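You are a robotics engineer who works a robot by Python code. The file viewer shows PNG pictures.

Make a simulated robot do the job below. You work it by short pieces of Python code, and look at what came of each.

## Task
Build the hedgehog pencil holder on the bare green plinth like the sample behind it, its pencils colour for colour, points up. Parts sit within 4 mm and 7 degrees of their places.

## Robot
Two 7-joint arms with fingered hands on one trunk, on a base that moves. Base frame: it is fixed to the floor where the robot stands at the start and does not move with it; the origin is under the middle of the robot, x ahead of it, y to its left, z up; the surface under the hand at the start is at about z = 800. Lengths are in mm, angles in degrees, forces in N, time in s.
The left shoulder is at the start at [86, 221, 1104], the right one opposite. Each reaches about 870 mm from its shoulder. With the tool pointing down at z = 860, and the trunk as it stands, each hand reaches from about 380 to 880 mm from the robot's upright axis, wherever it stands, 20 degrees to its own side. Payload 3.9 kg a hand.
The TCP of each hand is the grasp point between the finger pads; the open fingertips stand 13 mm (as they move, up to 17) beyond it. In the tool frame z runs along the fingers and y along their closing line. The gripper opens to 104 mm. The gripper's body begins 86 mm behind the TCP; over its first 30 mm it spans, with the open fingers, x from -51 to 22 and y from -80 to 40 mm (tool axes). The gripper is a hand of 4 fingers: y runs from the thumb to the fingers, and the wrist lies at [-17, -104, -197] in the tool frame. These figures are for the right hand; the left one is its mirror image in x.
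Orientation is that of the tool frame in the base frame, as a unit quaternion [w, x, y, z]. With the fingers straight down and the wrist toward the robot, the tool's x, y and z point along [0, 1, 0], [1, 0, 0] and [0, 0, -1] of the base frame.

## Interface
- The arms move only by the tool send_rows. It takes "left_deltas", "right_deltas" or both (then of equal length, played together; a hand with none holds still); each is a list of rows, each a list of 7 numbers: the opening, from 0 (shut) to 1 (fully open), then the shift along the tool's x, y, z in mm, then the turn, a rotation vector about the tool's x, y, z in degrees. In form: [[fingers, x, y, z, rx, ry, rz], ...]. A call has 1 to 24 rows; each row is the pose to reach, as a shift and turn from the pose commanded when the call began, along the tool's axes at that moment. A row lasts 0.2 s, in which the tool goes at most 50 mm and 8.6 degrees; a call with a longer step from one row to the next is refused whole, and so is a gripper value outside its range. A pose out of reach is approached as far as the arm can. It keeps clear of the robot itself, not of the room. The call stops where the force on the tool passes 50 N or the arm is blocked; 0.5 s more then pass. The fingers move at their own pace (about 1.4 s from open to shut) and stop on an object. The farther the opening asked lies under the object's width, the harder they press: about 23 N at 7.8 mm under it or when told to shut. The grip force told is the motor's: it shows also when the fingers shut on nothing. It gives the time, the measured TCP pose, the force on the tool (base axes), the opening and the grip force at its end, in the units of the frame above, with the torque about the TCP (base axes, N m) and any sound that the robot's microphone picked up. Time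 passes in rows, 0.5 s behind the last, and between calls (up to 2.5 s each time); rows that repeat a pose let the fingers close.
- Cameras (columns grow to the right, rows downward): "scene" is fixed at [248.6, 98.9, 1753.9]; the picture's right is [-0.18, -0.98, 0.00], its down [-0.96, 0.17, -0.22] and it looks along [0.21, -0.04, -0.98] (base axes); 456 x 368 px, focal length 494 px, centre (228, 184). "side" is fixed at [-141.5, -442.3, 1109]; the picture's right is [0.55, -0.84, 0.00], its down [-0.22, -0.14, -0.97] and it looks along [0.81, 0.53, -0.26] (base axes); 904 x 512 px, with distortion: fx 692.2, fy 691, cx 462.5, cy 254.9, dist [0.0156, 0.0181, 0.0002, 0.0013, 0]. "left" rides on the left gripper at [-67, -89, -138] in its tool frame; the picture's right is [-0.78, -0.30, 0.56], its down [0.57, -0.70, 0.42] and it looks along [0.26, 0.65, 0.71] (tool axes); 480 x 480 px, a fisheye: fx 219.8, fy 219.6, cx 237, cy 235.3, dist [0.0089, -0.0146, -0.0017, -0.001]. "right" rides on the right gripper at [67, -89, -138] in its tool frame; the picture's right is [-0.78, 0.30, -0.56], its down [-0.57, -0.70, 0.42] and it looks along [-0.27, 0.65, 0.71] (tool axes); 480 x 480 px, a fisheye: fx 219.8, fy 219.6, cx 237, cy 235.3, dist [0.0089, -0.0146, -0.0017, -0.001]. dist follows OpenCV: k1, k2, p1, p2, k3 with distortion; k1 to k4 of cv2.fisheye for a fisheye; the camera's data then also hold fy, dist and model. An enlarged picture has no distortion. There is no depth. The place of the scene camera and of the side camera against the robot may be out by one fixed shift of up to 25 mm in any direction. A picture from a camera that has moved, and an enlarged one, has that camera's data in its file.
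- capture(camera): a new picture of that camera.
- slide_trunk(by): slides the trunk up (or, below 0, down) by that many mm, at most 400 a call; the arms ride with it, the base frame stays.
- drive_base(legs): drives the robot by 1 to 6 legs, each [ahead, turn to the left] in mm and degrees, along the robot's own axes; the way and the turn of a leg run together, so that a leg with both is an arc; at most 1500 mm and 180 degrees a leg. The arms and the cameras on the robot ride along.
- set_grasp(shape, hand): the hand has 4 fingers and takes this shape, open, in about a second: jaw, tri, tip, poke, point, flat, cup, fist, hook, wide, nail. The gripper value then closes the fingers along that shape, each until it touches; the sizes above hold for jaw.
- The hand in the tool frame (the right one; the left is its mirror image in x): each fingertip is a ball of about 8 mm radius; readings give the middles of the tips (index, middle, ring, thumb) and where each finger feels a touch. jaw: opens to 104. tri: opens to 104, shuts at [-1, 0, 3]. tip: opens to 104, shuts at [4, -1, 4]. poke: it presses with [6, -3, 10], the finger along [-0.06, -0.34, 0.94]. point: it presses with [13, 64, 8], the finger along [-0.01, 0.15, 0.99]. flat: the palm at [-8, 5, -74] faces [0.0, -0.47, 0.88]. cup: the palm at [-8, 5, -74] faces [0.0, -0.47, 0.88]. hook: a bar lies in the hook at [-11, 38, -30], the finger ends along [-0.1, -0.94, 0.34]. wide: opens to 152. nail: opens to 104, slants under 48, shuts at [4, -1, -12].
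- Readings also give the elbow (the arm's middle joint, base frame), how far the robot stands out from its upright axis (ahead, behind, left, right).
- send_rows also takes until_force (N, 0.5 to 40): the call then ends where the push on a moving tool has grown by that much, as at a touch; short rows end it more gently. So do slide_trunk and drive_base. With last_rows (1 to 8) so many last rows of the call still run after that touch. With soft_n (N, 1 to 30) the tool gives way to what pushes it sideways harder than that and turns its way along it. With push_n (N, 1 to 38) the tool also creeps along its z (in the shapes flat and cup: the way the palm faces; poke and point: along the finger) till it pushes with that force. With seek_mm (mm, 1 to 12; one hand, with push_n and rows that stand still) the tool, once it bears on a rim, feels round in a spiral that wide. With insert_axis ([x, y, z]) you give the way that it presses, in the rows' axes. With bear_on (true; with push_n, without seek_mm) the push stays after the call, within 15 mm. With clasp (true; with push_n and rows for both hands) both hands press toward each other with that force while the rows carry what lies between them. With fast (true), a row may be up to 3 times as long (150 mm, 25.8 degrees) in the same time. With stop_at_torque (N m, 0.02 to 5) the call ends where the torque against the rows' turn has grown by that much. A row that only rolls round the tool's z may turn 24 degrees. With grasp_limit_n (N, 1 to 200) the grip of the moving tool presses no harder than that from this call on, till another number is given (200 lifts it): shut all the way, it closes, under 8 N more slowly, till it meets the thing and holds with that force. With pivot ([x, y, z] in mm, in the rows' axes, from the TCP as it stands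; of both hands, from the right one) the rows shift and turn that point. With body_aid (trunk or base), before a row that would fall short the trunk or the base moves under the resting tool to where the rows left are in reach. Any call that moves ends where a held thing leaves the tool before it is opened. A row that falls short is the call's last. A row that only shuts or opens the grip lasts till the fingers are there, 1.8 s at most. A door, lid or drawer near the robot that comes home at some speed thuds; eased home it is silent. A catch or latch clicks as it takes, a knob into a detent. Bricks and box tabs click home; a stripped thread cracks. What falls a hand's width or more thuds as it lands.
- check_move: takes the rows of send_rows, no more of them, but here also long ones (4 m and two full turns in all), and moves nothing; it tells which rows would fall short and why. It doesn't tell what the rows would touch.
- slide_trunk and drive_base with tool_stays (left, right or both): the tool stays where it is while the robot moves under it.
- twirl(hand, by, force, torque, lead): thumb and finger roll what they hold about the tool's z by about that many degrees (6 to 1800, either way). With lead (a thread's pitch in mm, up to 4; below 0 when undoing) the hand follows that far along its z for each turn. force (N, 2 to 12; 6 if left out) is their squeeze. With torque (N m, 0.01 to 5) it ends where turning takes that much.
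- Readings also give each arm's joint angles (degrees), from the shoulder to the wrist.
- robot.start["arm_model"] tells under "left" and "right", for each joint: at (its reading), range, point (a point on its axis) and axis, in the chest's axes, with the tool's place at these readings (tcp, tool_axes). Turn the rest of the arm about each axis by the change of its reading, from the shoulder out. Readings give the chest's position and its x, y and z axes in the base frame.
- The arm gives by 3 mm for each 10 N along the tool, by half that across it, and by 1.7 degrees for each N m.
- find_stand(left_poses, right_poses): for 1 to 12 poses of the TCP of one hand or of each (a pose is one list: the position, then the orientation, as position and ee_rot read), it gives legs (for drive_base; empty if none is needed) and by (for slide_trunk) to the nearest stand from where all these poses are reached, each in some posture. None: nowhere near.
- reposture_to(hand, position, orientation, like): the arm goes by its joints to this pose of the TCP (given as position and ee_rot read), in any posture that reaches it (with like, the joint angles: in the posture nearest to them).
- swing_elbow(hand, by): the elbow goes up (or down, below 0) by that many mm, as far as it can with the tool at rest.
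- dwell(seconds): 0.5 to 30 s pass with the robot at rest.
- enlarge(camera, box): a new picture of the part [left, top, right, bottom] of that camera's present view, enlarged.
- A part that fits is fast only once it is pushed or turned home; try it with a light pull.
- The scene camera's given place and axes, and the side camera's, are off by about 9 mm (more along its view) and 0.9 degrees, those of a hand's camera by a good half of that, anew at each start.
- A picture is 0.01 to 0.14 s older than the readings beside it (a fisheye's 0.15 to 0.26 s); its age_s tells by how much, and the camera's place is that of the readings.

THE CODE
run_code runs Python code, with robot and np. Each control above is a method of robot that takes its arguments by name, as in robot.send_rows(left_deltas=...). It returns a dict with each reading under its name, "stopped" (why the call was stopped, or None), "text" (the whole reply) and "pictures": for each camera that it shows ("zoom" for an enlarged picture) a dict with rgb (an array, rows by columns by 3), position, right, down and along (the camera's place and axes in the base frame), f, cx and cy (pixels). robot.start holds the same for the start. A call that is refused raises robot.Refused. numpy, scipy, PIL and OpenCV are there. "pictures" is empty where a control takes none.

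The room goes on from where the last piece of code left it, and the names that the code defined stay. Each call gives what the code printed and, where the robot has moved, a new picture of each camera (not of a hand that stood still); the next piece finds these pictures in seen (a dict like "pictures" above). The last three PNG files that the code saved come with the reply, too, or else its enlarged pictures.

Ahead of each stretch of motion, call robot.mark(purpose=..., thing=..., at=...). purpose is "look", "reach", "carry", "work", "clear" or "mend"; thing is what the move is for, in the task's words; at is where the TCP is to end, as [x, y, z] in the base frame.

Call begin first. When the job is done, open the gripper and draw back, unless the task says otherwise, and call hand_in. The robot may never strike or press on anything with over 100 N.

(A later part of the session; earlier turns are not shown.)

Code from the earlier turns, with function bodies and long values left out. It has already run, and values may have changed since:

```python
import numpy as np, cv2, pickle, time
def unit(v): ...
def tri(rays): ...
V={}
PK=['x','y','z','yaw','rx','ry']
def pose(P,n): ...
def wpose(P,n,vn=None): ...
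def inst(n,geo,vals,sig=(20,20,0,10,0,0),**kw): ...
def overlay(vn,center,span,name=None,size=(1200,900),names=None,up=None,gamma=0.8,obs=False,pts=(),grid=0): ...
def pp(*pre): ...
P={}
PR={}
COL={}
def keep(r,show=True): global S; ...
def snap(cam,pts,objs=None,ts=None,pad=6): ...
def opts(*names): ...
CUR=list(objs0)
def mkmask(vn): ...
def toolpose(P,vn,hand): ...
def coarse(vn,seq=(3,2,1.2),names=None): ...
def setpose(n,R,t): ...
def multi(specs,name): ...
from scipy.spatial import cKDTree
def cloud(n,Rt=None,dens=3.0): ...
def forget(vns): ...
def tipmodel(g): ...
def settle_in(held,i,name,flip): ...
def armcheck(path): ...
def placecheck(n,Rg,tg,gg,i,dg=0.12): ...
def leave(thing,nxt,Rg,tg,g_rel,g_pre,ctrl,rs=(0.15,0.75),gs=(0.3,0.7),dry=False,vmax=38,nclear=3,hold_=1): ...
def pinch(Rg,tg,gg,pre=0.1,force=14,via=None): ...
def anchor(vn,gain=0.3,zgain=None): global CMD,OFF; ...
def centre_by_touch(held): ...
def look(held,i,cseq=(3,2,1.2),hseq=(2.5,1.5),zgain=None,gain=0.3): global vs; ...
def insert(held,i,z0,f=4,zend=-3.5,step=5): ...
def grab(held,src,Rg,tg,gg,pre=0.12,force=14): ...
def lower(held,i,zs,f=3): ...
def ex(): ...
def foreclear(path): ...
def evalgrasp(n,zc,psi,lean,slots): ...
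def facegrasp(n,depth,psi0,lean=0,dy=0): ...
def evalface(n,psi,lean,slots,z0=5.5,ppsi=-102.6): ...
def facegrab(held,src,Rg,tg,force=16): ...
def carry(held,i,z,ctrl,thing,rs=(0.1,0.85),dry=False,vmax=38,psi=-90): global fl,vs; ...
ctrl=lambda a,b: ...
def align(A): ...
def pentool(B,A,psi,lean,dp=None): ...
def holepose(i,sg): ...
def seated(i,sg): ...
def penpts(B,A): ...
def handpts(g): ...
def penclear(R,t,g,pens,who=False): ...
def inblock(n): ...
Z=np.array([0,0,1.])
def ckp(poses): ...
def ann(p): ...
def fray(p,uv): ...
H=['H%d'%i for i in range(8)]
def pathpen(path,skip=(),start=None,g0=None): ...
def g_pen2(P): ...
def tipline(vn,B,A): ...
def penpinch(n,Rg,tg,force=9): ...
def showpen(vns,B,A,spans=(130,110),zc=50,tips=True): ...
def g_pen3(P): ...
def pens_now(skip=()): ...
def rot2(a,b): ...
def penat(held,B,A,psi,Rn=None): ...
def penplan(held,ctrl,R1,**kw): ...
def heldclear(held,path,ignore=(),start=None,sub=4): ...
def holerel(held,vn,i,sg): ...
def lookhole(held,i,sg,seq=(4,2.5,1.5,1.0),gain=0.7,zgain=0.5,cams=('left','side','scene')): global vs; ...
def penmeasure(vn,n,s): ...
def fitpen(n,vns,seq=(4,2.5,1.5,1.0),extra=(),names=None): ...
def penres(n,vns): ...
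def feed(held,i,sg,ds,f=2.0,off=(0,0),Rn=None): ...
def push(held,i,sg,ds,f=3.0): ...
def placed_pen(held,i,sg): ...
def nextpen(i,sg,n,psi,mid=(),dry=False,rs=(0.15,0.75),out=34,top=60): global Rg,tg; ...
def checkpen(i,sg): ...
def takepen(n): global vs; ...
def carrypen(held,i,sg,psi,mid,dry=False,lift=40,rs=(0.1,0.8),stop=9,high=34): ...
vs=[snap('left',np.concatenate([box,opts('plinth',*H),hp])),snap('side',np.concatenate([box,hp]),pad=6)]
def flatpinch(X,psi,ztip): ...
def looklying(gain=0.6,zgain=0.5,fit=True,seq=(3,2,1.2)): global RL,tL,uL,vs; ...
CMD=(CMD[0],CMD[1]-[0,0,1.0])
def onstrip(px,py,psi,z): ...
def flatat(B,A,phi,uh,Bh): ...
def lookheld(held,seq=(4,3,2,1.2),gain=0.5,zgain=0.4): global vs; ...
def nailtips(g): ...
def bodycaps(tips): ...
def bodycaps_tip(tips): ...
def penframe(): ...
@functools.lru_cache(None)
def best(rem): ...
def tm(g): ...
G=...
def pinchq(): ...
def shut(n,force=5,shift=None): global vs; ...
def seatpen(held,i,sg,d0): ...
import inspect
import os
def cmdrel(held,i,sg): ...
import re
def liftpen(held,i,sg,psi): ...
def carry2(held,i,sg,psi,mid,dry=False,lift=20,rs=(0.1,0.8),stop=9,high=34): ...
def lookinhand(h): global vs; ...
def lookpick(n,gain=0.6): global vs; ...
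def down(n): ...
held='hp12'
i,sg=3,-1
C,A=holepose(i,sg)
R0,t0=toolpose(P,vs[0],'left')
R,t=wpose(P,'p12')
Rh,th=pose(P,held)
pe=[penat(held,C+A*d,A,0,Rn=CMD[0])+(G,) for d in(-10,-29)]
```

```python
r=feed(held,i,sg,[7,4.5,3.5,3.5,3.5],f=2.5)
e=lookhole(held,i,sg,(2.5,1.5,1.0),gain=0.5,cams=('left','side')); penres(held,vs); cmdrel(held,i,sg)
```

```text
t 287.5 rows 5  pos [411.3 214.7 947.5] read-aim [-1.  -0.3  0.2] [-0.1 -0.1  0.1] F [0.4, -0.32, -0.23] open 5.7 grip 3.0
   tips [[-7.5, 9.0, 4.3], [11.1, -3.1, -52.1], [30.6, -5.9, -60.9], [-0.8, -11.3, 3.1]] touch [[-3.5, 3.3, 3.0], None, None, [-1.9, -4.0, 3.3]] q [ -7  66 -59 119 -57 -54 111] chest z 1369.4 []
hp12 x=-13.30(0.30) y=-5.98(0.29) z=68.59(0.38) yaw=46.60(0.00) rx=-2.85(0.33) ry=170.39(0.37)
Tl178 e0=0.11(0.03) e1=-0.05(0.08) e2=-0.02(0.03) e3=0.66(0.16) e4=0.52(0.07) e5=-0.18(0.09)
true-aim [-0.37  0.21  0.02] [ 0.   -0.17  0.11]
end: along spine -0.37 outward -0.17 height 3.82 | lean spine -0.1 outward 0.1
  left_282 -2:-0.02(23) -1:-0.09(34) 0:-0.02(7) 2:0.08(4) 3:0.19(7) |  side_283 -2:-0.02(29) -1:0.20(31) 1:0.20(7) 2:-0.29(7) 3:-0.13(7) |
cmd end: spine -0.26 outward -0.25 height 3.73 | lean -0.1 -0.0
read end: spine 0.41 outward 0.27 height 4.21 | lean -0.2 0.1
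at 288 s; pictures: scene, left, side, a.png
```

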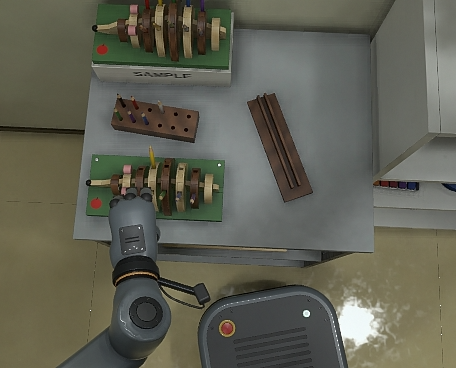

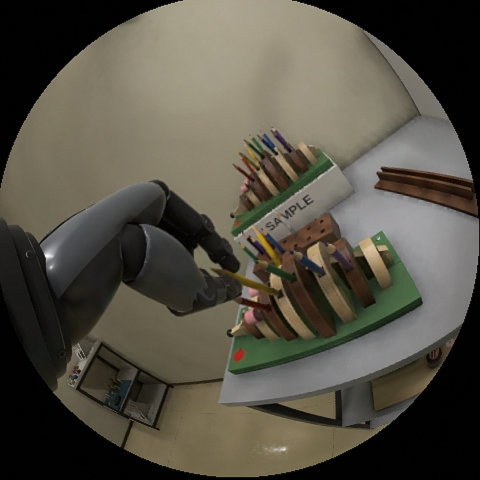

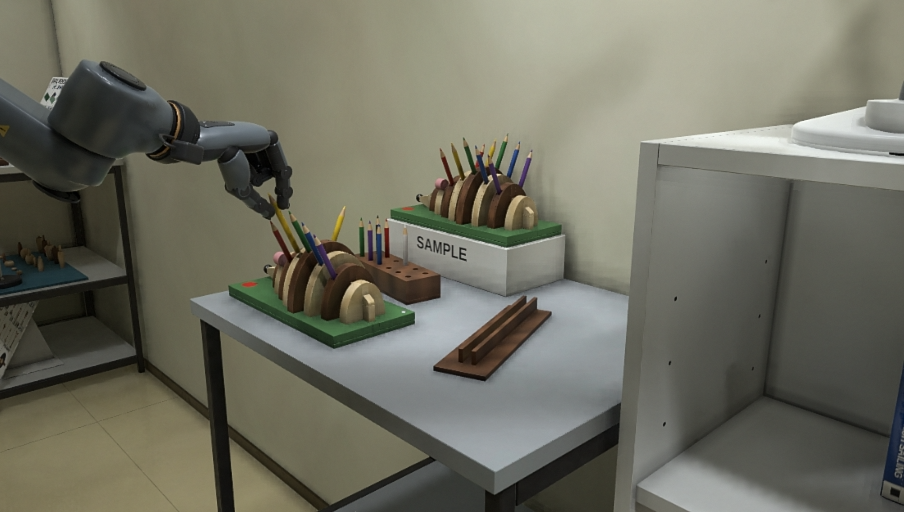

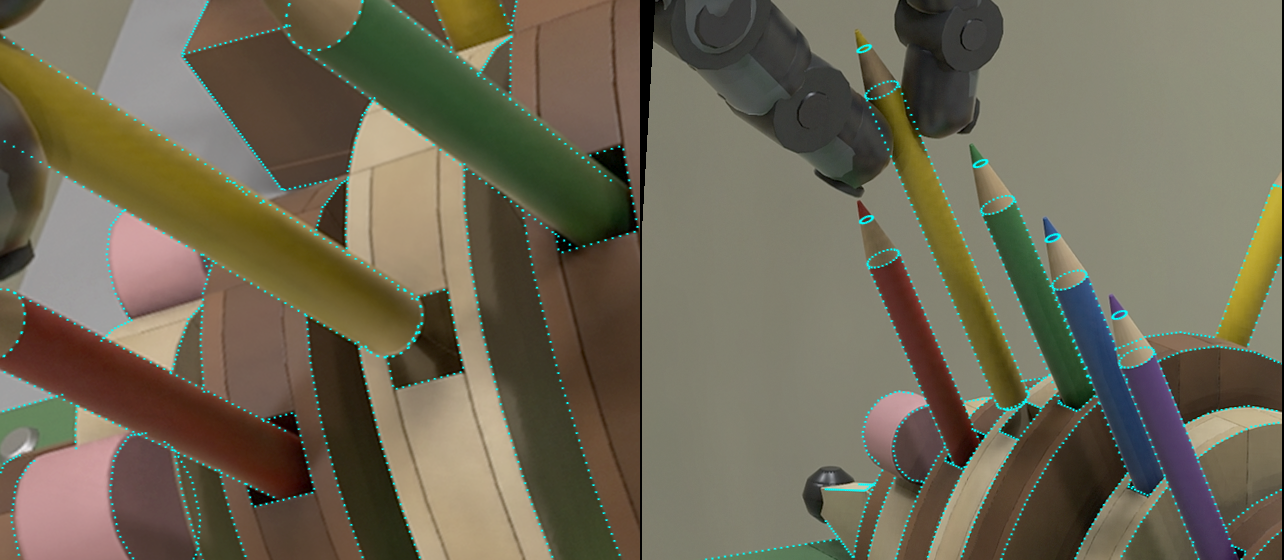

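```python
ok=seatpen(held,i,sg,3.7); print(ok); cmdrel(held,i,sg)
```

```text
t 288.8 rows 5  pos [414.6 214.5 940.2] read-aim [-0.5  0.5  0.5] [-0.2 -0.   0. ] F [-0.1, 0.3, 2.1] open 5.1 grip 3.6
   tips [[-7.5, 9.0, 4.3], [11.1, -3.1, -52.1], [29.9, -6.9, -59.7], [0.6, -10.4, 2.1]] touch [[-2.5, 2.8, 4.0], None, None, [-0.4, -2.2, 2.7]] q [ -6  65 -60 116 -58 -54 112] chest z 1368.4 []
hp12 x=-12.55(0.57) y=-7.37(0.53) z=68.78(0.77) yaw=46.60(0.00) rx=-2.04(0.37) ry=170.34(0.81)
Tl179 e0=0.13(0.03) e1=-0.05(0.08) e2=-0.01(0.03) e3=0.52(0.15) e4=0.38(0.07) e5=-0.07(0.10)
true-aim [-0.01  0.84  0.43] [-0.1  -0.06 -0.  ]
end: along spine -1.27 outward 1.44 height -4.24 | lean spine 0.3 outward -0.6
  left_284 -2:0.11(25) -1:-0.05(34) 2:-0.15(2) |  side_285 -2:-0.01(29) -1:0.09(31) 2:0.18(2) 3:0.15(1) |
t 289.9 rows 7 STOP: stopped in row 3 (left hand): the held thing left the tool;  pos [417.5 214.4 934.4] read-aim [-7.7  2.6 15.9] [-0.2  0.   0. ] F [0.7, 0.0, 0.7] open 0.0 grip 3.3
   tips [[-6.0, 4.2, 4.5], [10.9, -3.8, -46.3], [30.8, -6.0, -54.0], [-0.5, -7.4, 2.9]] touch None q [ -6  64 -60 115 -58 -53 112] chest z 1368.4 ['stopped in row 3 (left hand): the held thing left the tool; the commanded pose is now the measured one']
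False
cmd end: spine -0.41 outward 0.74 height -10.42 | lean 0.3 -0.6
read end: spine -1.14 outward 1.60 height -10.46 | lean 0.2 -0.6
at 290 s; pictures: scene, left, side, a.png
```

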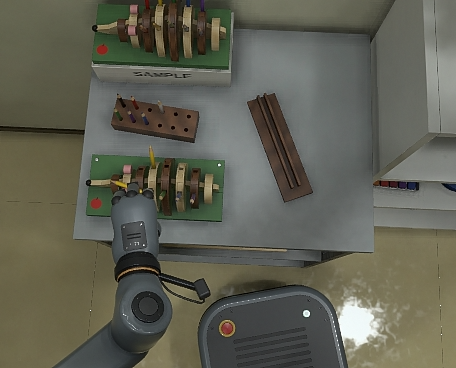

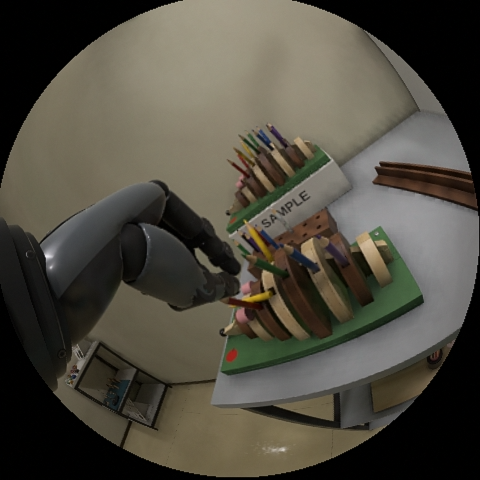

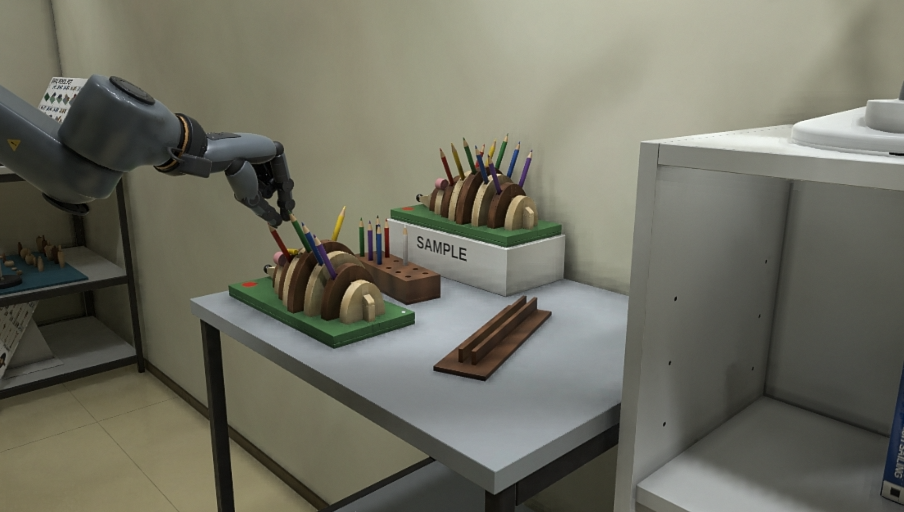

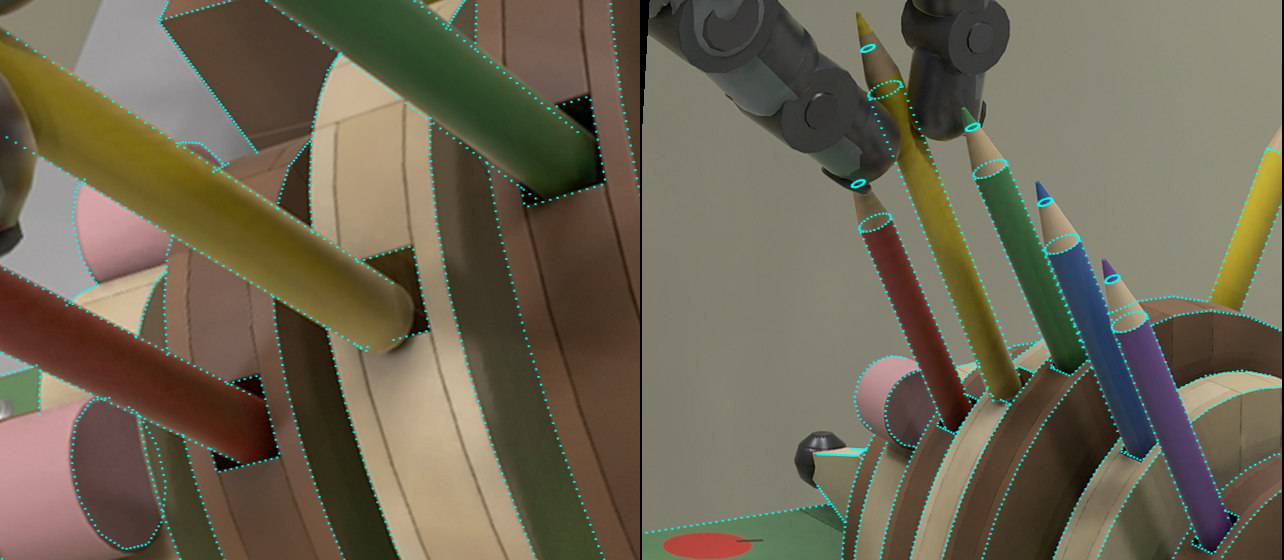

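```python
forget(vs); CUR.remove(held)
c=np.array([450,240,880.])
pts=c+np.array([[x,y,z] for x in(-40,40) for y in(-50,70) for z in(-25,45)])
vs=[snap('left',np.concatenate([pts,opts('plinth',*H)])),snap('side',pts,pad=10),snap('scene',pts,pad=8)]
for vn in vs: mkmask(vn)
coarse(vs[0],(4,2.5,1.5,1.0),['plinth']+H); pp(V[vs[0]].key['left'])
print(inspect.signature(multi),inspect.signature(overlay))
multi([(vs[0],c,130,(640,560)),(vs[1],c,150,(640,560)),(vs[2],c,150,(600,560))],'a')
```

```text
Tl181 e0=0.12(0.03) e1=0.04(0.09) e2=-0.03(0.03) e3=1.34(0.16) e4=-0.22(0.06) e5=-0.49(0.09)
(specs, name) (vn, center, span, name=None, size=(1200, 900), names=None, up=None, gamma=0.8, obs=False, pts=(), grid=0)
at 290 s; pictures: a.png
```

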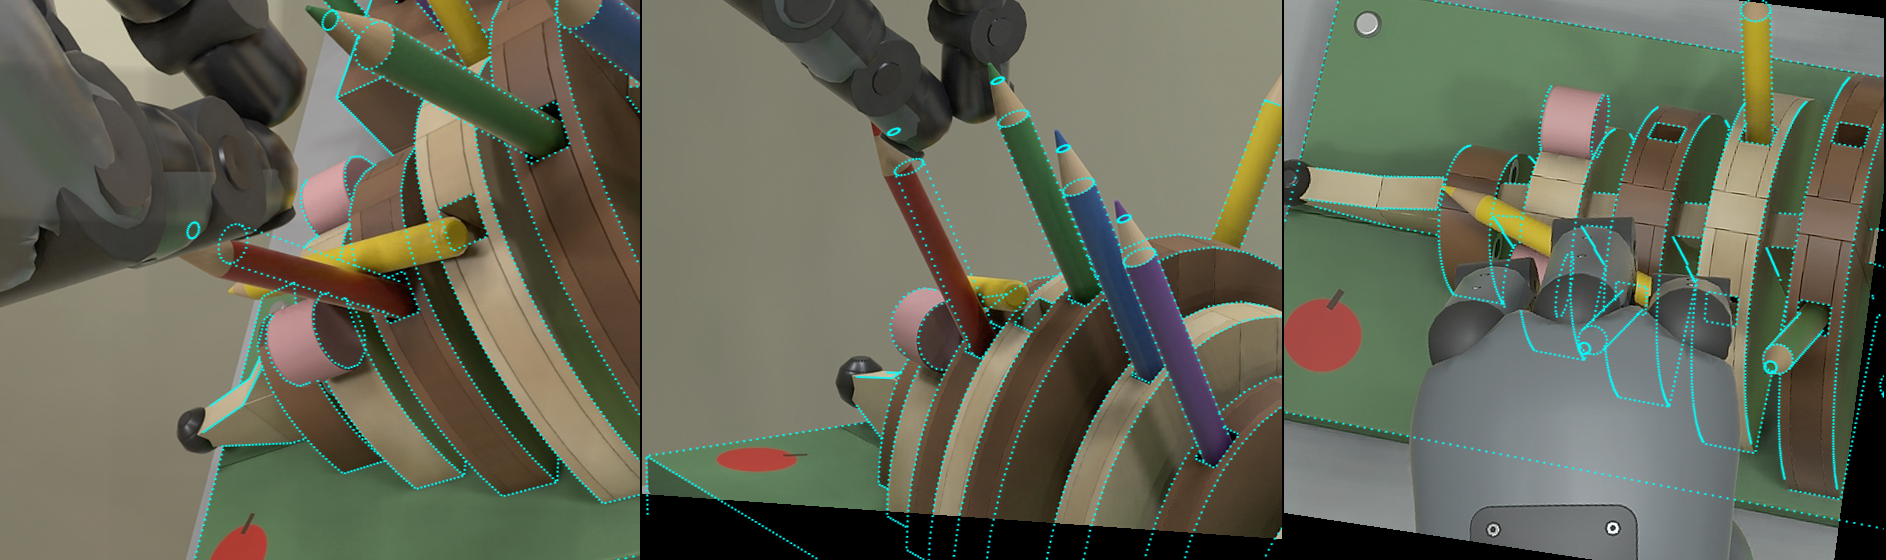

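```python
def showsrc(*fns):
    for fn in fns:
        last=None
        for k in range(1,60):
            f='lib.py' if k==1 else f'lib{k}.py'
            if not os.path.exists(f): continue
            s=open(f).read()
            for key in('def '+fn+'(','class '+fn):
                if key in s:
                    j=s.rindex(key); m=re.search(r'\n(def |class |[A-Za-z_])',s[j+5:]); last=(k,s[j:j+5+m.start()] if m else s[j:])
        print('##',last[0] if last else None,last[1] if last else fn)
showsrc('Crop','overlay','multi','tri','inst','setpose','align','inblock','pathpen','penpts','pentool','flatat','tipmodel','pathclear','plan','hold','seated','holepose')
```

```text
## 1 class Crop:
    def __init__(s,view,Rcv,f,size):
        s.v=view; s.Rcv=Rcv; s.f=f; s.size=size; s.c=np.array([size[0]/2,size[1]/2])
        u,v=np.meshgrid(np.arange(size[0]),np.arange(size[1]))
        D=np.stack([(u-s.c[0])/f,(v-s.c[1])/f,np.ones_like(u,float)],-1)@Rcv.T
        s.img=view.sample(D)
    def dcam(s,uv):
        return unit(s.Rcv@np.array([(uv[0]-s.c[0])/s.f,(uv[1]-s.c[1])/s.f,1]))
    def ray(s,uv): return s.v.R@s.dcam(uv)
    def onz(s,uv,z):
        d=s.ray(uv); return s.v.C+d*(z-s.v.C[2])/d[2]
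    def onplane(s,uv,p,n):
        d=s.ray(uv); n=np.array(n,float); return s.v.C+d*((np.array(p)-s.v.C)@n)/(d@n)
    def proj(s,P):
        Q=(np.array(P,float)-s.v.C)@s.v.R@s.Rcv
        return Q[...,:2]/Q[...,2:]*s.f+s.c
    def show(s,name,segs=(),pts=(),grid=100,gain=1.0,gamma=1.0):
        a=np.clip(((s.img/255.0)**gamma)*gain*255,0,255).astype(np.uint8).copy()
        for sg in segs:
            col=sg[2] if len(sg)>2 else (0,255,255)
            p=s.proj(np.array([sg[0],sg[1]]))
            if np.abs(p).max()<2e4:
                cv2.line(a,tuple(np.round(p[0]*16).astype(int).tolist()),tuple(np.round(p[1]*16).astype(int).tolist()),col,1,cv2.LINE_AA,4)
        for P in pts:
            p=s.proj(P)
            if np.abs(p).max()<2e4: cv2.circle(a,tuple(np.round(p*16).astype(int).tolist()),48,(255,0,255),1,cv2.LINE_AA,4)
        if grid:
            for x in range(0,s.size[0],grid):
                cv2.putText(a,str(x),(x+2,10),0,0.35,(255,255,0),1)
                for y in range(0,s.size[1],grid): cv2.drawMarker(a,(x,y),(255,255,0),0,5,1)
            for y in range(grid,s.size[1],grid): cv2.putText(a,str(y),(2,y-2),0,0.35,(255,255,0),1)
        Image.fromarray(a).save(name+'.png')
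## 3 def overlay(vn,center,span,name=None,size=(1200,900),names=None,up=None,gamma=0.8,obs=False,pts=(),grid=0):
    v=V[vn]; c=v.crop(center,span,size,up); a=np.clip((c.img/255.)**gamma*255,0,255).astype(np.uint8).copy()
    for n,(idx,Q,nn,tt) in samples(vn,names,max(span/size[0]*5,0.7)).items():
        for p in c.proj(Q):
            if 0<=p[0]<size[0] and 0<=p[1]<size[1]: cv2.circle(a,(int(p[0]*16),int(p[1]*16)),8,(0,255,255),-1,cv2.LINE_AA,4)
    if obs:
        for n,o in OBS.get(vn,{}).items():
            for p in c.proj(v.C+o[1]@v.R.T*100):
                if 0<=p[0]<size[0] and 0<=p[1]<size[1]: cv2.circle(a,(int(p[0]*16),int(p[1]*16)),8,(255,0,0),-1,cv2.LINE_AA,4)
    c.img0=c.img; c.img=a; c.show(name or 'tmp',pts=pts,grid=grid) if name else None
    return c
## 9 def multi(specs,name):
    ims=[]
    for sp_ in specs:
        vn,c,span=sp_[:3]; size=sp_[3] if len(sp_)>3 else (800,600)
        ims.append(overlay(vn,c,span,None,size,up=None if V[vn].cam=='side' else (sp_[4] if len(sp_)>4 else [1,0,0]),gamma=0.7).img)
    stack(ims,name,1)

## 1 def tri(rays):
    A=np.zeros((3,3)); b=np.zeros(3)
    for C,d in rays:
        M=np.eye(3)-np.outer(d,d); A+=M; b+=M@C
    P=np.linalg.solve(A,b)
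    return P,[float(np.linalg.norm(np.cross(P-C,d))) for C,d in rays]

## 3 def inst(n,geo,vals,sig=(20,20,0,10,0,0),**kw):
    INST[n]=dict(geo=geo,**kw)
    for k,v,s in zip(PK,list(vals)+[0]*(6-len(vals)),sig): add(n+'.'+k,v,s)
## 9 def setpose(n,R,t):
    a=Rot.from_matrix(R).as_euler('ZXY',degrees=True)
    for k,v in zip(PK,list(t)+list(a)): P[n+'.'+k]=float(v); PR[n+'.'+k]=(float(v),PR[n+'.'+k][1])
## 18 def align(A):
    A=unit(A); ax=np.cross([0,0,1.],A); s=np.linalg.norm(ax)
    return np.eye(3) if s<1e-9 else Rot.from_rotvec(ax/s*np.arctan2(s,A[2])).as_matrix()
## 18 def inblock(n):
    R,t=wpose(P,n); return t,R[:,2]

## 19 def pathpen(path,skip=(),start=None,g0=None):
    prev=(start or CMD)+(G if g0 is None else g0,); pens=pens_now(skip); w=(99,)
    for j,(R1,t1,g1) in enumerate(path):
        v=rv(prev[0].T@R1)
        for s in(.25,.5,.75,1):
            d,nm=penclear(prev[0]@Rot.from_rotvec(v*s).as_matrix(),prev[1]+(t1-prev[1])*s,prev[2]+(g1-prev[2])*s,pens,True)
            if d<w[0]: w=(round(float(d),1),str(nm),j)
        prev=(R1,t1,g1)
    print('hand to pencils',w); return w[0]
## 18 def penpts(B,A):
    s=np.r_[np.arange(10,76,3.),np.arange(76,90.1,1.)]*P['pe.L']/90; return B+A*s[:,None],np.interp(s,[P['pe.L']-14,P['pe.L']],[3.5,0.3])
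## 18 def pentool(B,A,psi,lean,dp=None):
    m,F=penframe(); R=align(A)@Rtool(psi,lean)@F.T
    return R,B+A*(P['pe.L']-(dp or DP))-R@m
## None flatat
## 15 def tipmodel(g):
    h=(104*g+15)/2
    return np.array([[np.interp(h,[8,18,24,38,59],[-7.3,-8.2,-9.1,-10.3,-12.2]),h-0.9,np.interp(h,[8,38,59],[4,3.9,3.0])],[10.9,-2.1,-56.8],[29.8,-4.4,-65.5],[0,-h-0.9,np.interp(h,[8,39,60],[3,2.8,1.1])]])
## 10 def pathclear(path,held=None,ignore=(),tips=None,start=None,sub=3,show=True,hignore=()):
    names=[n for n in CUR+['cradle'] if n not in ignore and n!='shelf' and INST[n].get('parent')!='left']; names=list(dict.fromkeys(names))
    cl=[cloud(n) for n in names]; lab=np.concatenate([[i]*len(c) for i,c in enumerate(cl)]); X=np.concatenate(cl); tree=cKDTree(X)
    hm=np.array([n not in hignore for n in names])[lab]; tree2=cKDTree(X[hm]); lab2=lab[hm]
    H=cloud(held,pose(P,held),4) if held else None; prev=(start or tcp())+(G,); worst={}
    for j,(R1,t1,g1) in enumerate(path):
        w=rv(prev[0].T@R1)
        for s in (np.arange(sub)+1)/sub:
            R=prev[0]@Rot.from_rotvec(w*s).as_matrix(); t=prev[1]+(t1-prev[1])*s; g=prev[2]+(g1-prev[2])*s
            caps=bodycaps(tips(g) if tips else S['left_fingertips']); C=np.concatenate([a+(b-a)*np.linspace(0,1,8)[:,None] for a,b,r,_ in caps])@R.T+t
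            rr=np.repeat([c[2] for c in caps],8); nm=np.repeat([c[3] for c in caps],8); d,i=tree.query(C); d=d-rr
            cand=[(d[k],nm[k],names[lab[i[k]]]) for k in range(len(d))]
            for dd,what in((shelfdist(C)-rr,'shelf'),(walldist(C)-rr,'wall'),(C[:,2]-P['ZT']-rr,'table')): k=dd.argmin(); cand.append((dd[k],nm[k],what))
            if held:
                Y=H@R.T+t; d2,i2=tree2.query(Y); k=d2.argmin(); cand.append((d2[k],'HELD',names[lab2[i2[k]]])); cand.append((walldist(Y).min(),'HELD','wall')); cand.append((shelfdist(Y).min(),'HELD','shelf'))
            for dd,a,b in cand:
                if dd<worst.get(b,(1e9,))[0]: worst[b]=(dd,a,j)
        prev=(R1,t1,g1)
    L=sorted(worst.items(),key=lambda x:x[1][0])[:6]
    if show: print('clearance:',', '.join('%s-%s %.1f (row %d)'%(v[1],k,v[0],v[2]) for k,v in L))
    return L[0][1][0]
## 12 def plan(ctrl,R1,g0,g1,start=None,**kw): return _plan(ctrl,R1,g0,g1,start=start or CMD,**kw)
## 9 def hold(n,src,geo=None,Rt=None,sig=(5,5,5,5,5,5)):
    """in-hand instance, starting from the world pose of src"""
    R,t=Rt or wpose(P,src); R0,t0=tcp(); inst(n,geo or INST[src]['geo'],[0]*6,sig=sig,parent='left',kind=INST[src].get('kind')); setpose(n,R0.T@R,R0.T@(t-t0))
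    if src in CUR: CUR.remove(src)
    CUR.append(n)
## 18 def seated(i,sg):
    C,A=holepose(i,sg); return C-A*P['ho.d'],A
## 18 def holepose(i,sg):
    """rim centre and outward axis of a hole; sg=-1 near the robot, +1 far"""
    n=PLACED[i]; R,t=wpose(P,n); y,z=hole_rim(P,INST[n]['kind'],0); an=np.radians(P['ho.an']); s=sg*np.sign(R[0,1])
    return R@np.array([0,s*y,z])+t,R@np.array([0,s*np.sin(an),np.cos(an)])
at 290 s; pictures: none, as the robot has not moved
```

```python
crs=[overlay(vs[0],c,130,None,(640,560),up=[1,0,0]),overlay(vs[1],c,150,None,(640,560)),overlay(vs[2],c,150,None,(600,560),up=[1,0,0])]
E,re_=tri([(crs[0].v.C,crs[0].ray((456,237))),(crs[1].v.C,crs[1].ray((375,294)))]); Pt,rp_=tri([(crs[0].v.C,crs[0].ray((229,291))),(crs[2].v.C,crs[2].ray((158,188)))])
print(E,re_,Pt,rp_,np.linalg.norm(Pt-E))
inst('LY2',g_pen3,[0]*6,sig=(3,3,3,0,4,4)); setpose('LY2',align(Pt-E),E); CUR.append('LY2'); COL['LY2']='yellow'
for vn in vs: V[vn].objs=list(CUR)
print([P['LY2.'+k] for k in PK])
```

```text
[433.53 204.35 885.24] [1.4174931223370975, 1.4174931223372869] [478.32 276.87 871.25] [1.4115108277106228, 1.4115108277105135] 86.37351747635756
[433.5337716088789, 204.35396179899843, 885.2394751209176, 72.99108167996609, -57.093394832996246, 107.3452433605332]
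at 290 s; pictures: none, as the robot has not moved
```

```python
nrm=unit(np.cross(crs[2].ray((158,188)),crs[2].ray((359,288))))
E=crs[0].onplane((456,237),crs[2].v.C,nrm); E2=crs[1].onplane((375,294),crs[2].v.C,nrm); Pt=crs[0].onplane((229,291),crs[2].v.C,nrm); print(E,E2,Pt,np.linalg.norm(Pt-E))
setpose('LY2',align(Pt-E),(E+E2)/2)
fitpen('LY2',vs,(4,3,2,1.2)); penres('LY2',vs); RL,tL=wpose(P,'LY2'); print(tL,RL[:,2],tL+RL[:,2]*90)
for k,s in zip(PK,(1.5,1.5,3,0,6,6)): PR['Q2n.'+k]=(P['Q2n.'+k],s)
fitpen('Q2n',vs,(12,9,6,4,2,1.2)); holerel('Q2n',None,2,-1); penres('Q2n',vs)
multi([(vs[0],c,110,(640,560)),(vs[1],c+[-15,0,10],110,(640,560)),(vs[2],c,130,(600,560))],'a')
```

```text
[437.4  206.88 880.76] [435.68 205.2  885.73] [473.82 272.15 874.58] 75.00030307876563
  left_286 -2:0.12(22) -1:-0.06(22) 1:0.02(8) |  side_287 1:0.09(6) |  scene_288 -2:0.03(5) -1:-0.07(13) 2:-0.24(5) 3:-0.10(8) |
[434.28 205.44 883.35] [ 0.51  0.85 -0.11] [480.36 282.06 873.04]
end: along spine 0.27 outward -0.47 height -26.17 | lean spine -0.6 outward 2.7
  left_286 -2:0.04(21) -1:0.01(16) |  side_287 -2:-0.03(25) -1:0.03(23) 2:0.01(7) |
at 290 s; pictures: a.png
```

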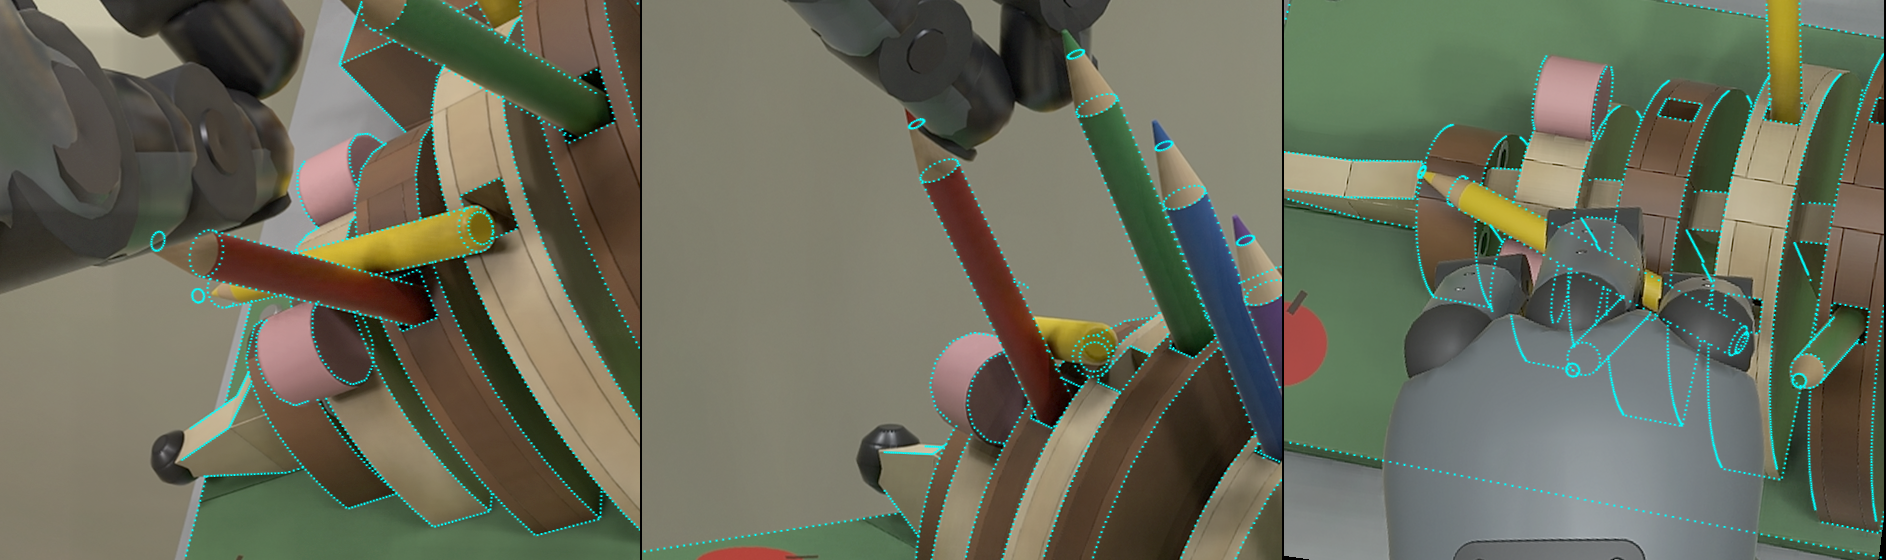

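```python
from scipy.optimize import least_squares
crs=[overlay(vs[0],c,110,None,(640,560),up=[1,0,0]),overlay(vs[1],c+[-15,0,10],110,None,(640,560)),overlay(vs[2],c,130,None,(600,560),up=[1,0,0])]
print(P['pf.L'],P['pe.L'])
def fr(x):
    E=x[:3]; u=unit([x[3],1,x[4]]); T=E+u*(P['pf.L']-0.6)
    a=crs[2].proj(E); b=crs[2].proj(T); n2=unit(np.array([-(b-a)[1],(b-a)[0]]))
    return np.concatenate([crs[0].proj(E)-[478,230],crs[1].proj(E)-[458,345],crs[0].proj(T)-[211,292],crs[2].proj(T)-[139,172],[(np.array([366,290])-a)@n2]])
s_=least_squares(fr,[434,205,885,0.6,-0.1]); print(s_.x,np.round(s_.fun,1))
for k,s in zip(PK,(1.5,1.5,1.5,0,2,2)): PR['LY2.'+k]=(0,s)
setpose('LY2',align([s_.x[3],1,s_.x[4]]),s_.x[:3])
fitpen('LY2',vs,(1.5,1.0)); penres('LY2',vs); RL,tL=wpose(P,'LY2'); print(tL,RL[:,2],tL+RL[:,2]*90)
multi([(vs[0],c,110,(640,560)),(vs[1],c+[-15,0,10],110,(640,560)),(vs[2],c,130,(600,560))],'a')
```

```text
89.12271544638362 90.0
[432.63 203.97 885.4    0.64  -0.21] [ 3.2 -8.2 -7.4  2.7 -1.5  5.2  1.  -6.8  2.4]
  left_286 -2:-0.03(21) -1:-0.05(27) 1:0.02(8) 2:-0.56(2) |  side_287 1:0.09(6) |  scene_288 -2:-0.27(2) -1:0.27(11) 2:0.03(8) 3:-0.05(7) |
[432.04 204.26 885.29] [ 0.53  0.83 -0.16] [480.11 278.97 870.9 ]
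at 290 s; pictures: a.png
```

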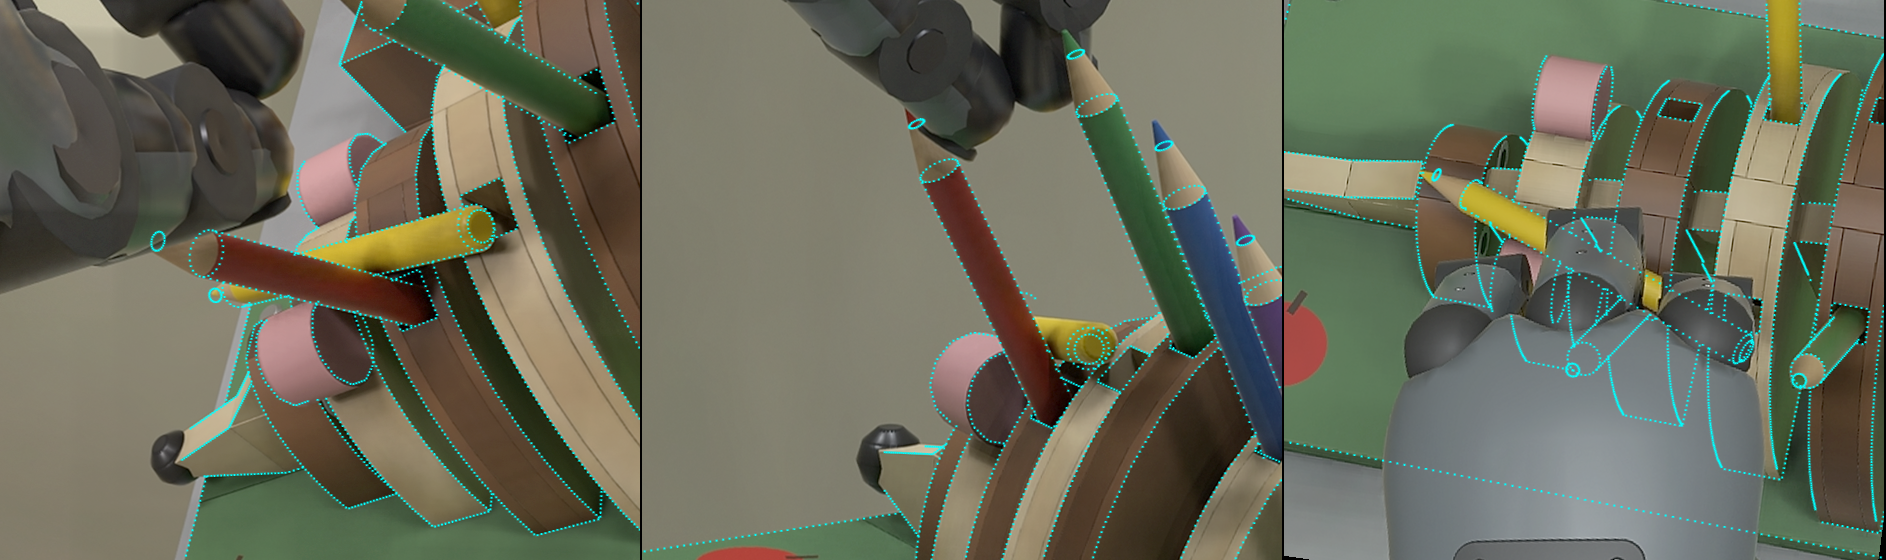

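```python
showsrc('Rtool','penclear','cloud','bodycaps','torows','_plan')
for n in H:
    X=cloud(n,dens=1.0); print(n,np.round(wpose(P,n)[1],1),'top',round(X[:,2].max(),1))
X=np.concatenate([cloud(n,dens=0.7) for n in('H0','H1','H2','H3','SP')]); lab=np.concatenate([[n]*len(cloud(n,dens=0.7)) for n in('H0','H1','H2','H3','SP')]); tr=cKDTree(X)
uL=RL[:,2]; Yp=unit(np.cross(uL,Z))
for s in np.arange(0,90,4.):
    p=tL+uL*s; d,k=tr.query(p); a,ka=tr.query(p-Yp*13); b,kb=tr.query(p+Yp*13); print(s,np.round(p),'axis to %s %.1f | thumb %s %.1f index %s %.1f'%(lab[k],d,lab[ka],a,lab[kb],b))
B,A_=inblock('Q2n'); n_=unit(np.cross(A_,uL)); print('gap between axes yellow-red',(tL-B)@n_)
```

```text
## 4 def Rtool(psi,lean=0,tilt=0):
    """tool y at yaw psi, z down; lean about tool y, tilt about tool x"""
    return Rz(psi)@np.array([[0,1,0],[1,0,0],[0,0,-1.]])@Rot.from_euler('y',lean,degrees=True).as_matrix()@Rot.from_euler('x',tilt,degrees=True).as_matrix()
## 18 def penclear(R,t,g,pens,who=False):
    if not pens: return (99,'') if who else 99
    C,r,nm=handpts(g); C=C@R.T+t; X=[penpts(*p) for p in pens]; Y=np.concatenate([x[0] for x in X]); q=np.concatenate([x[1] for x in X])
    D=np.linalg.norm(C[:,None]-Y[None],axis=2)-r[:,None]-q[None]; k=np.unravel_index(D.argmin(),D.shape)
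    return (D.min(),nm[k[0]]) if who else D.min()
## 10 def cloud(n,Rt=None,dens=3.0):
    g=INST[n]['geo'](P); R,t=Rt or wpose(P,n); out=[]
    for a,b,c in np.array(g.T,float):
        if n=='shelf': break
        k=int(max(np.linalg.norm(b-a),np.linalg.norm(c-a),np.linalg.norm(c-b))/dens)+1; u,v=np.meshgrid(np.arange(k+1)/k,np.arange(k+1)/k); m=u+v<=1+1e-9
        out.append(a+u[m][:,None]*(b-a)+v[m][:,None]*(c-a))
    if INST[n]['geo'] is g_pencil: out.append(np.array([[0,0,z] for z in np.arange(70,P['pe.L']+1,2.)]))
    X=np.concatenate(out); X=X[np.unique(np.round(X/(dens*0.6)).astype(int),axis=0,return_index=True)[1]]
    return X@R.T+t
## 15 def bodycaps(tips):
    tips=np.array(tips,float); A=np.array; ix=tips[0]; th=tips[3]
    dip=A([ix[0]-1,ix[1]*.75+16,-12.]); pip=A([ix[0]*.5-7,ix[1]*.4+32,-37.]); mcp=A([-13,32,-77.])
    ip=A([th[0],th[1]*.75-14.2,-19.]); mp=A([-1,th[1]*.3-30,-52.]); tb=A([-2,-40,-100.])
    caps=[(ix,ix*.6+dip*.4,7.5,'indextip'),(dip,pip,9.,'index'),(pip,mcp,10.,'indexbase'),(th,th*.6+ip*.4,8.,'thumbtip'),(ip,mp,10.,'thumb'),(mp,mp+A([0,0,-5.]),13.,'thumbMP'),(mp+A([0,0,-18.]),tb,19.,'thumbbase')]
    for i,x,z,nm in((1,11,-31,'middle'),(2,31,-38,'ring')):
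        k=A([x,26.,z]); d=A([x,2.,z-11]); caps+=[(tips[i],d,8.,nm+'tip'),(d,k,9.,nm),(k,A([x,32,-77.]),10.,nm+'base')]
    caps+=[(A([-4,22,-88.]),A([0,-60,-150.]),18.,'palm'),(A([32,22,-88.]),A([22,-60,-150.]),18.,'palm'),(A([17,-65,-145.]),A([17,-104,-197.]),48.,'wrist'),(A([-82,-105,-155.]),A([-30,-75,-150.]),24.,'cam')]
    return caps
## 12 def torows(path,h='left'):
    R0,t0=CMD; return [[float(np.clip(g,0,1))]+[round(float(x),3) for x in R0.T@(t-t0)]+[round(float(x),3) for x in np.degrees(rv(R0.T@R))] for R,t,g in path]
## None _plan
H0 [480.1 274.1 817.2] top 854.1
H1 [474.8 249.6 817.4] top 873.3
H2 [469.3 225.3 817.3] top 878.8
H3 [464.  200.9 817.5] top 889.0
H4 [458.9 177.  817.4] top 898.9
H5 [453.5 152.  817.5] top 889.0
H6 [447.9 127.3 817.5] top 878.9
H7 [442.2 103.  817.6] top 862.8
0.0 [432. 204. 885.] axis to H3 9.8 | thumb H3 18.8 index H3 2.3
4.0 [434. 208. 885.] axis to H3 8.4 | thumb H3 17.3 index H3 0.9
8.0 [436. 211. 884.] axis to H3 6.9 | thumb H3 16.0 index H3 0.5
12.0 [438. 214. 883.] axis to H3 5.6 | thumb H3 15.4 index H3 1.6
16.0 [441. 218. 883.] axis to H3 6.2 | thumb H3 15.8 index H3 0.1
20.0 [443. 221. 882.] axis to H3 8.7 | thumb H3 17.2 index H3 3.7
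24.0 [445. 224. 881.] axis to H2 10.9 | thumb H2 19.1 index H2 6.0
28.0 [447. 228. 881.] axis to H2 9.5 | thumb H2 17.7 index H2 3.6
32.0 [449. 231. 880.] axis to H2 8.1 | thumb H2 16.2 index H2 2.6
36.0 [451. 234. 880.] axis to H2 6.8 | thumb H1 13.1 index H2 1.5
40.0 [453. 237. 879.] axis to H2 5.7 | thumb H1 9.8 index H2 0.6
44.0 [456. 241. 878.] axis to H2 6.8 | thumb H1 7.2 index H2 0.8
48.0 [458. 244. 878.] axis to H1 6.1 | thumb H1 5.9 index H2 4.5
52.0 [460. 247. 877.] axis to H1 5.6 | thumb H1 4.9 index H2 8.2
56.0 [462. 251. 876.] axis to H1 5.9 | thumb H1 3.9 index H1 7.7
60.0 [464. 254. 876.] axis to H1 6.4 | thumb H1 3.0 index H1 7.1
64.0 [466. 257. 875.] axis to H1 6.9 | thumb H1 3.8 index H1 6.5
68.0 [468. 261. 874.] axis to H1 7.3 | thumb H1 7.0 index H1 5.8
72.0 [470. 264. 874.] axis to H1 8.4 | thumb H1 10.7 index H1 5.5
76.0 [473. 267. 873.] axis to H1 10.9 | thumb H1 14.4 index H1 7.2
80.0 [475. 271. 873.] axis to H1 14.1 | thumb H1 18.1 index H1 10.2
84.0 [477. 274. 872.] axis to H1 17.6 | thumb H0 20.8 index H1 13.6
88.0 [479. 277. 871.] axis to H0 17.2 | thumb H0 19.6 index H1 17.0
gap between axes yellow-red -6.745322200769248
at 290 s; pictures: none, as the robot has not moved
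```

```python
robot.mark(purpose='mend',thing='yellow pencil',at=[float(x) for x in CMD[1]])
r=robot.dwell(seconds=1.0); keep(r,False); print(r['text'][:300])
forget(vs)
vs=[snap('left',np.concatenate([pts,opts('plinth',*H)])),snap('side',pts,pad=10),snap('scene',pts,pad=8)]
for vn in vs: mkmask(vn)
coarse(vs[0],(4,2.5,1.5,1.0),['plinth']+H); pp(V[vs[0]].key['left'])
multi([(vs[0],c,110,(640,560)),(vs[1],c+[-15,0,10],110,(640,560)),(vs[2],c,130,(600,560))],'a')
```

```text
t: 291.0
left_position: [417.6, 214.5, 934.4]
left_ee_rot: [0.154, 0.69, 0.678, 0.2]
left_wrist_force: [-0.5, -0.3, 0.3]
left_mean force: [-0.1, 0.01, -0.09]
left_wrist_torque: [0.01, -0.02, 0.01]
left_opening: 0.0
left_gripper_force: 4.9
left_shape: tip
left_fingertips: [[-7.2, 3.8, 3.5], [11.5, -2
Tl183 e0=0.14(0.03) e1=0.00(0.10) e2=-0.04(0.03) e3=1.20(0.17) e4=-0.13(0.06) e5=-0.53(0.09)
at 291 s; pictures: scene, side, a.png
```

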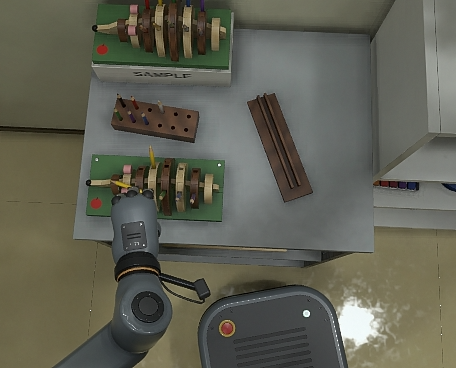

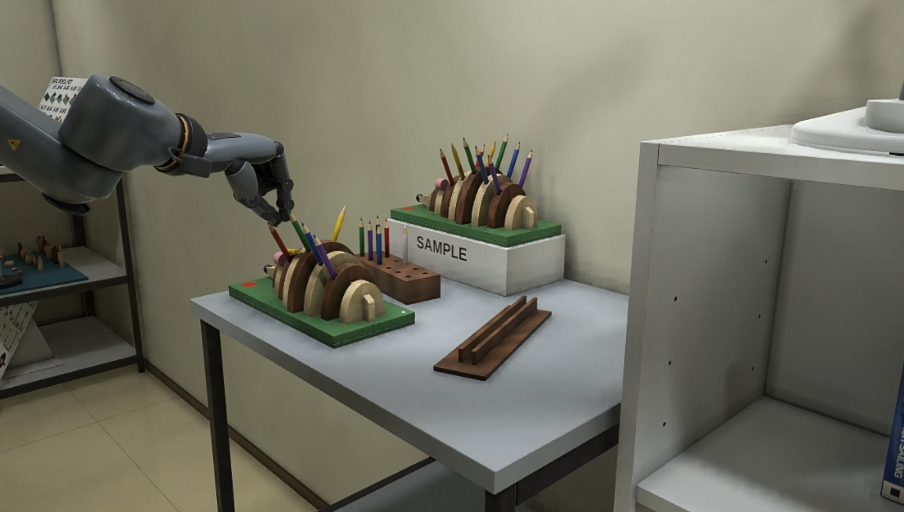

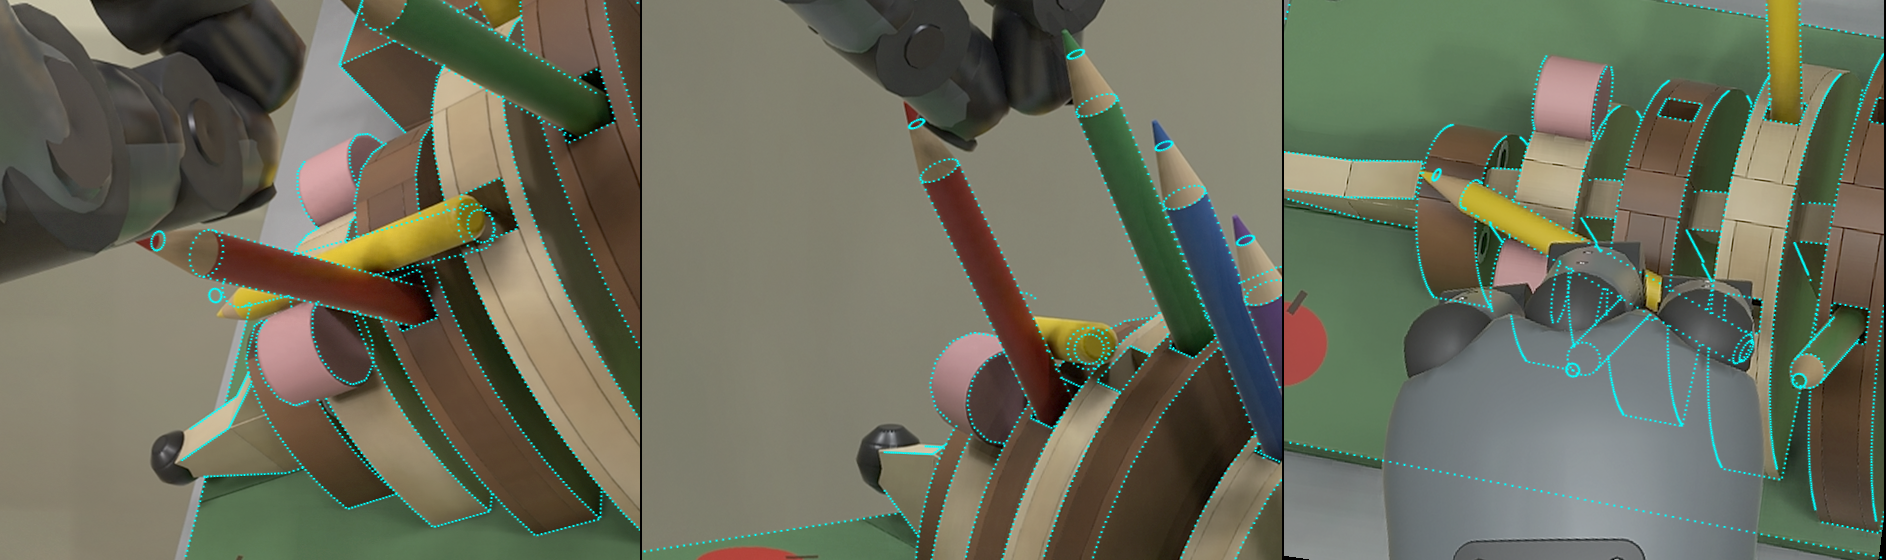

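```python
crs=[overlay(vs[0],c,110,None,(640,560),up=[1,0,0]),overlay(vs[1],c+[-15,0,10],110,None,(640,560)),overlay(vs[2],c,130,None,(600,560),up=[1,0,0])]
def fr(x):
    E=x[:3]; u=unit([x[3],1,x[4]]); T=E+u*(P['pf.L']-0.6)
    a=crs[2].proj(E); b=crs[2].proj(T); n2=unit(np.array([-(b-a)[1],(b-a)[0]]))
    return np.concatenate([crs[0].proj(E)-[470,217],crs[1].proj(E)-[458,345],crs[0].proj(T)-[218,316],crs[2].proj(T)-[140,172],[(np.array([366,290])-a)@n2]])
s_=least_squares(fr,[434,205,885,0.6,-0.1]); print(s_.x,np.round(s_.fun,1))
setpose('LY2',align([s_.x[3],1,s_.x[4]]),s_.x[:3])
fitpen('LY2',vs,(1.5,1.0)); penres('LY2',vs); RL,tL=wpose(P,'LY2'); print(tL,RL[:,2],tL+RL[:,2]*90)
multi([(vs[0],c,110,(640,560)),(vs[1],c+[-15,0,10],110,(640,560)),(vs[2],c,130,(600,560))],'a')
uL=RL[:,2]; Yp=unit(np.cross(uL,Z))
for s in np.arange(8,90,4.):
    p=tL+uL*s; d,k=tr.query(p); a,ka=tr.query(p-Yp*11); b,kb=tr.query(p+Yp*11); print(s,np.round(p),'axis to %s %.1f | thumb %s %.1f index %s %.1f'%(lab[k],d,lab[ka],a,lab[kb],b))
B,A_=inblock('Q2n'); n_=unit(np.cross(A_,uL)); print('gap between axes yellow-red',(tL-B)@n_)
```

```text
[435.1  205.36 885.39   0.6   -0.27] [ 2.4 -1.1 -2.1 -1.2  2.  -0.4 -3.5 -0.5 -0.1]
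  left_289 -2:0.12(24) -1:-0.14(25) 1:0.09(8) 2:-0.06(8) 3:0.01(8) |  side_290 1:-0.11(8) |  scene_291 -2:0.17(4) -1:0.07(13) 2:-0.28(8) 3:0.07(8) |
[434.99 205.47 885.77] [ 0.51  0.83 -0.23] [480.46 280.36 865.16]
8.0 [439. 212. 884.] axis to H3 5.4 | thumb H3 13.0 index H3 0.7
12.0 [441. 215. 883.] axis to H3 4.6 | thumb H3 12.8 index H3 1.0
16.0 [443. 219. 882.] axis to H3 6.7 | thumb H3 13.8 index H3 2.7
20.0 [445. 222. 881.] axis to H3 10.0 | thumb H3 15.8 index H3 6.4
24.0 [447. 225. 880.] axis to H2 8.7 | thumb H2 15.5 index H2 3.6
28.0 [449. 229. 879.] axis to H2 7.2 | thumb H2 14.0 index H2 2.2
32.0 [451. 232. 878.] axis to H2 5.7 | thumb H2 12.4 index H2 0.9
36.0 [453. 235. 878.] axis to H2 4.2 | thumb H1 10.2 index H2 0.4
40.0 [455. 239. 877.] axis to H2 4.3 | thumb H1 6.5 index H2 0.4
44.0 [457. 242. 876.] axis to H1 5.7 | thumb H1 3.6 index H2 3.4
48.0 [459. 245. 875.] axis to H1 3.7 | thumb H1 2.4 index H2 7.1
52.0 [461. 249. 874.] axis to H1 4.0 | thumb H1 1.1 index H1 5.3
56.0 [463. 252. 873.] axis to H1 4.2 | thumb H1 0.3 index H1 4.3
60.0 [465. 255. 872.] axis to H1 4.4 | thumb H1 0.2 index H1 3.4
64.0 [467. 259. 871.] axis to H1 4.0 | thumb H1 3.8 index H1 2.5
68.0 [469. 262. 870.] axis to H1 4.8 | thumb H1 7.5 index H1 1.7
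72.0 [471. 265. 869.] axis to H1 7.8 | thumb H1 11.2 index H1 4.2
76.0 [473. 269. 868.] axis to H1 11.4 | thumb H1 14.9 index H1 7.8
80.0 [475. 272. 867.] axis to H0 13.4 | thumb H0 16.6 index H1 11.5
84.0 [477. 275. 867.] axis to H0 12.5 | thumb H0 15.2 index H0 12.8
88.0 [479. 279. 866.] axis to H0 11.6 | thumb H0 13.8 index H0 12.2
gap between axes yellow-red -7.304374727835439
at 291 s; pictures: a.png
```

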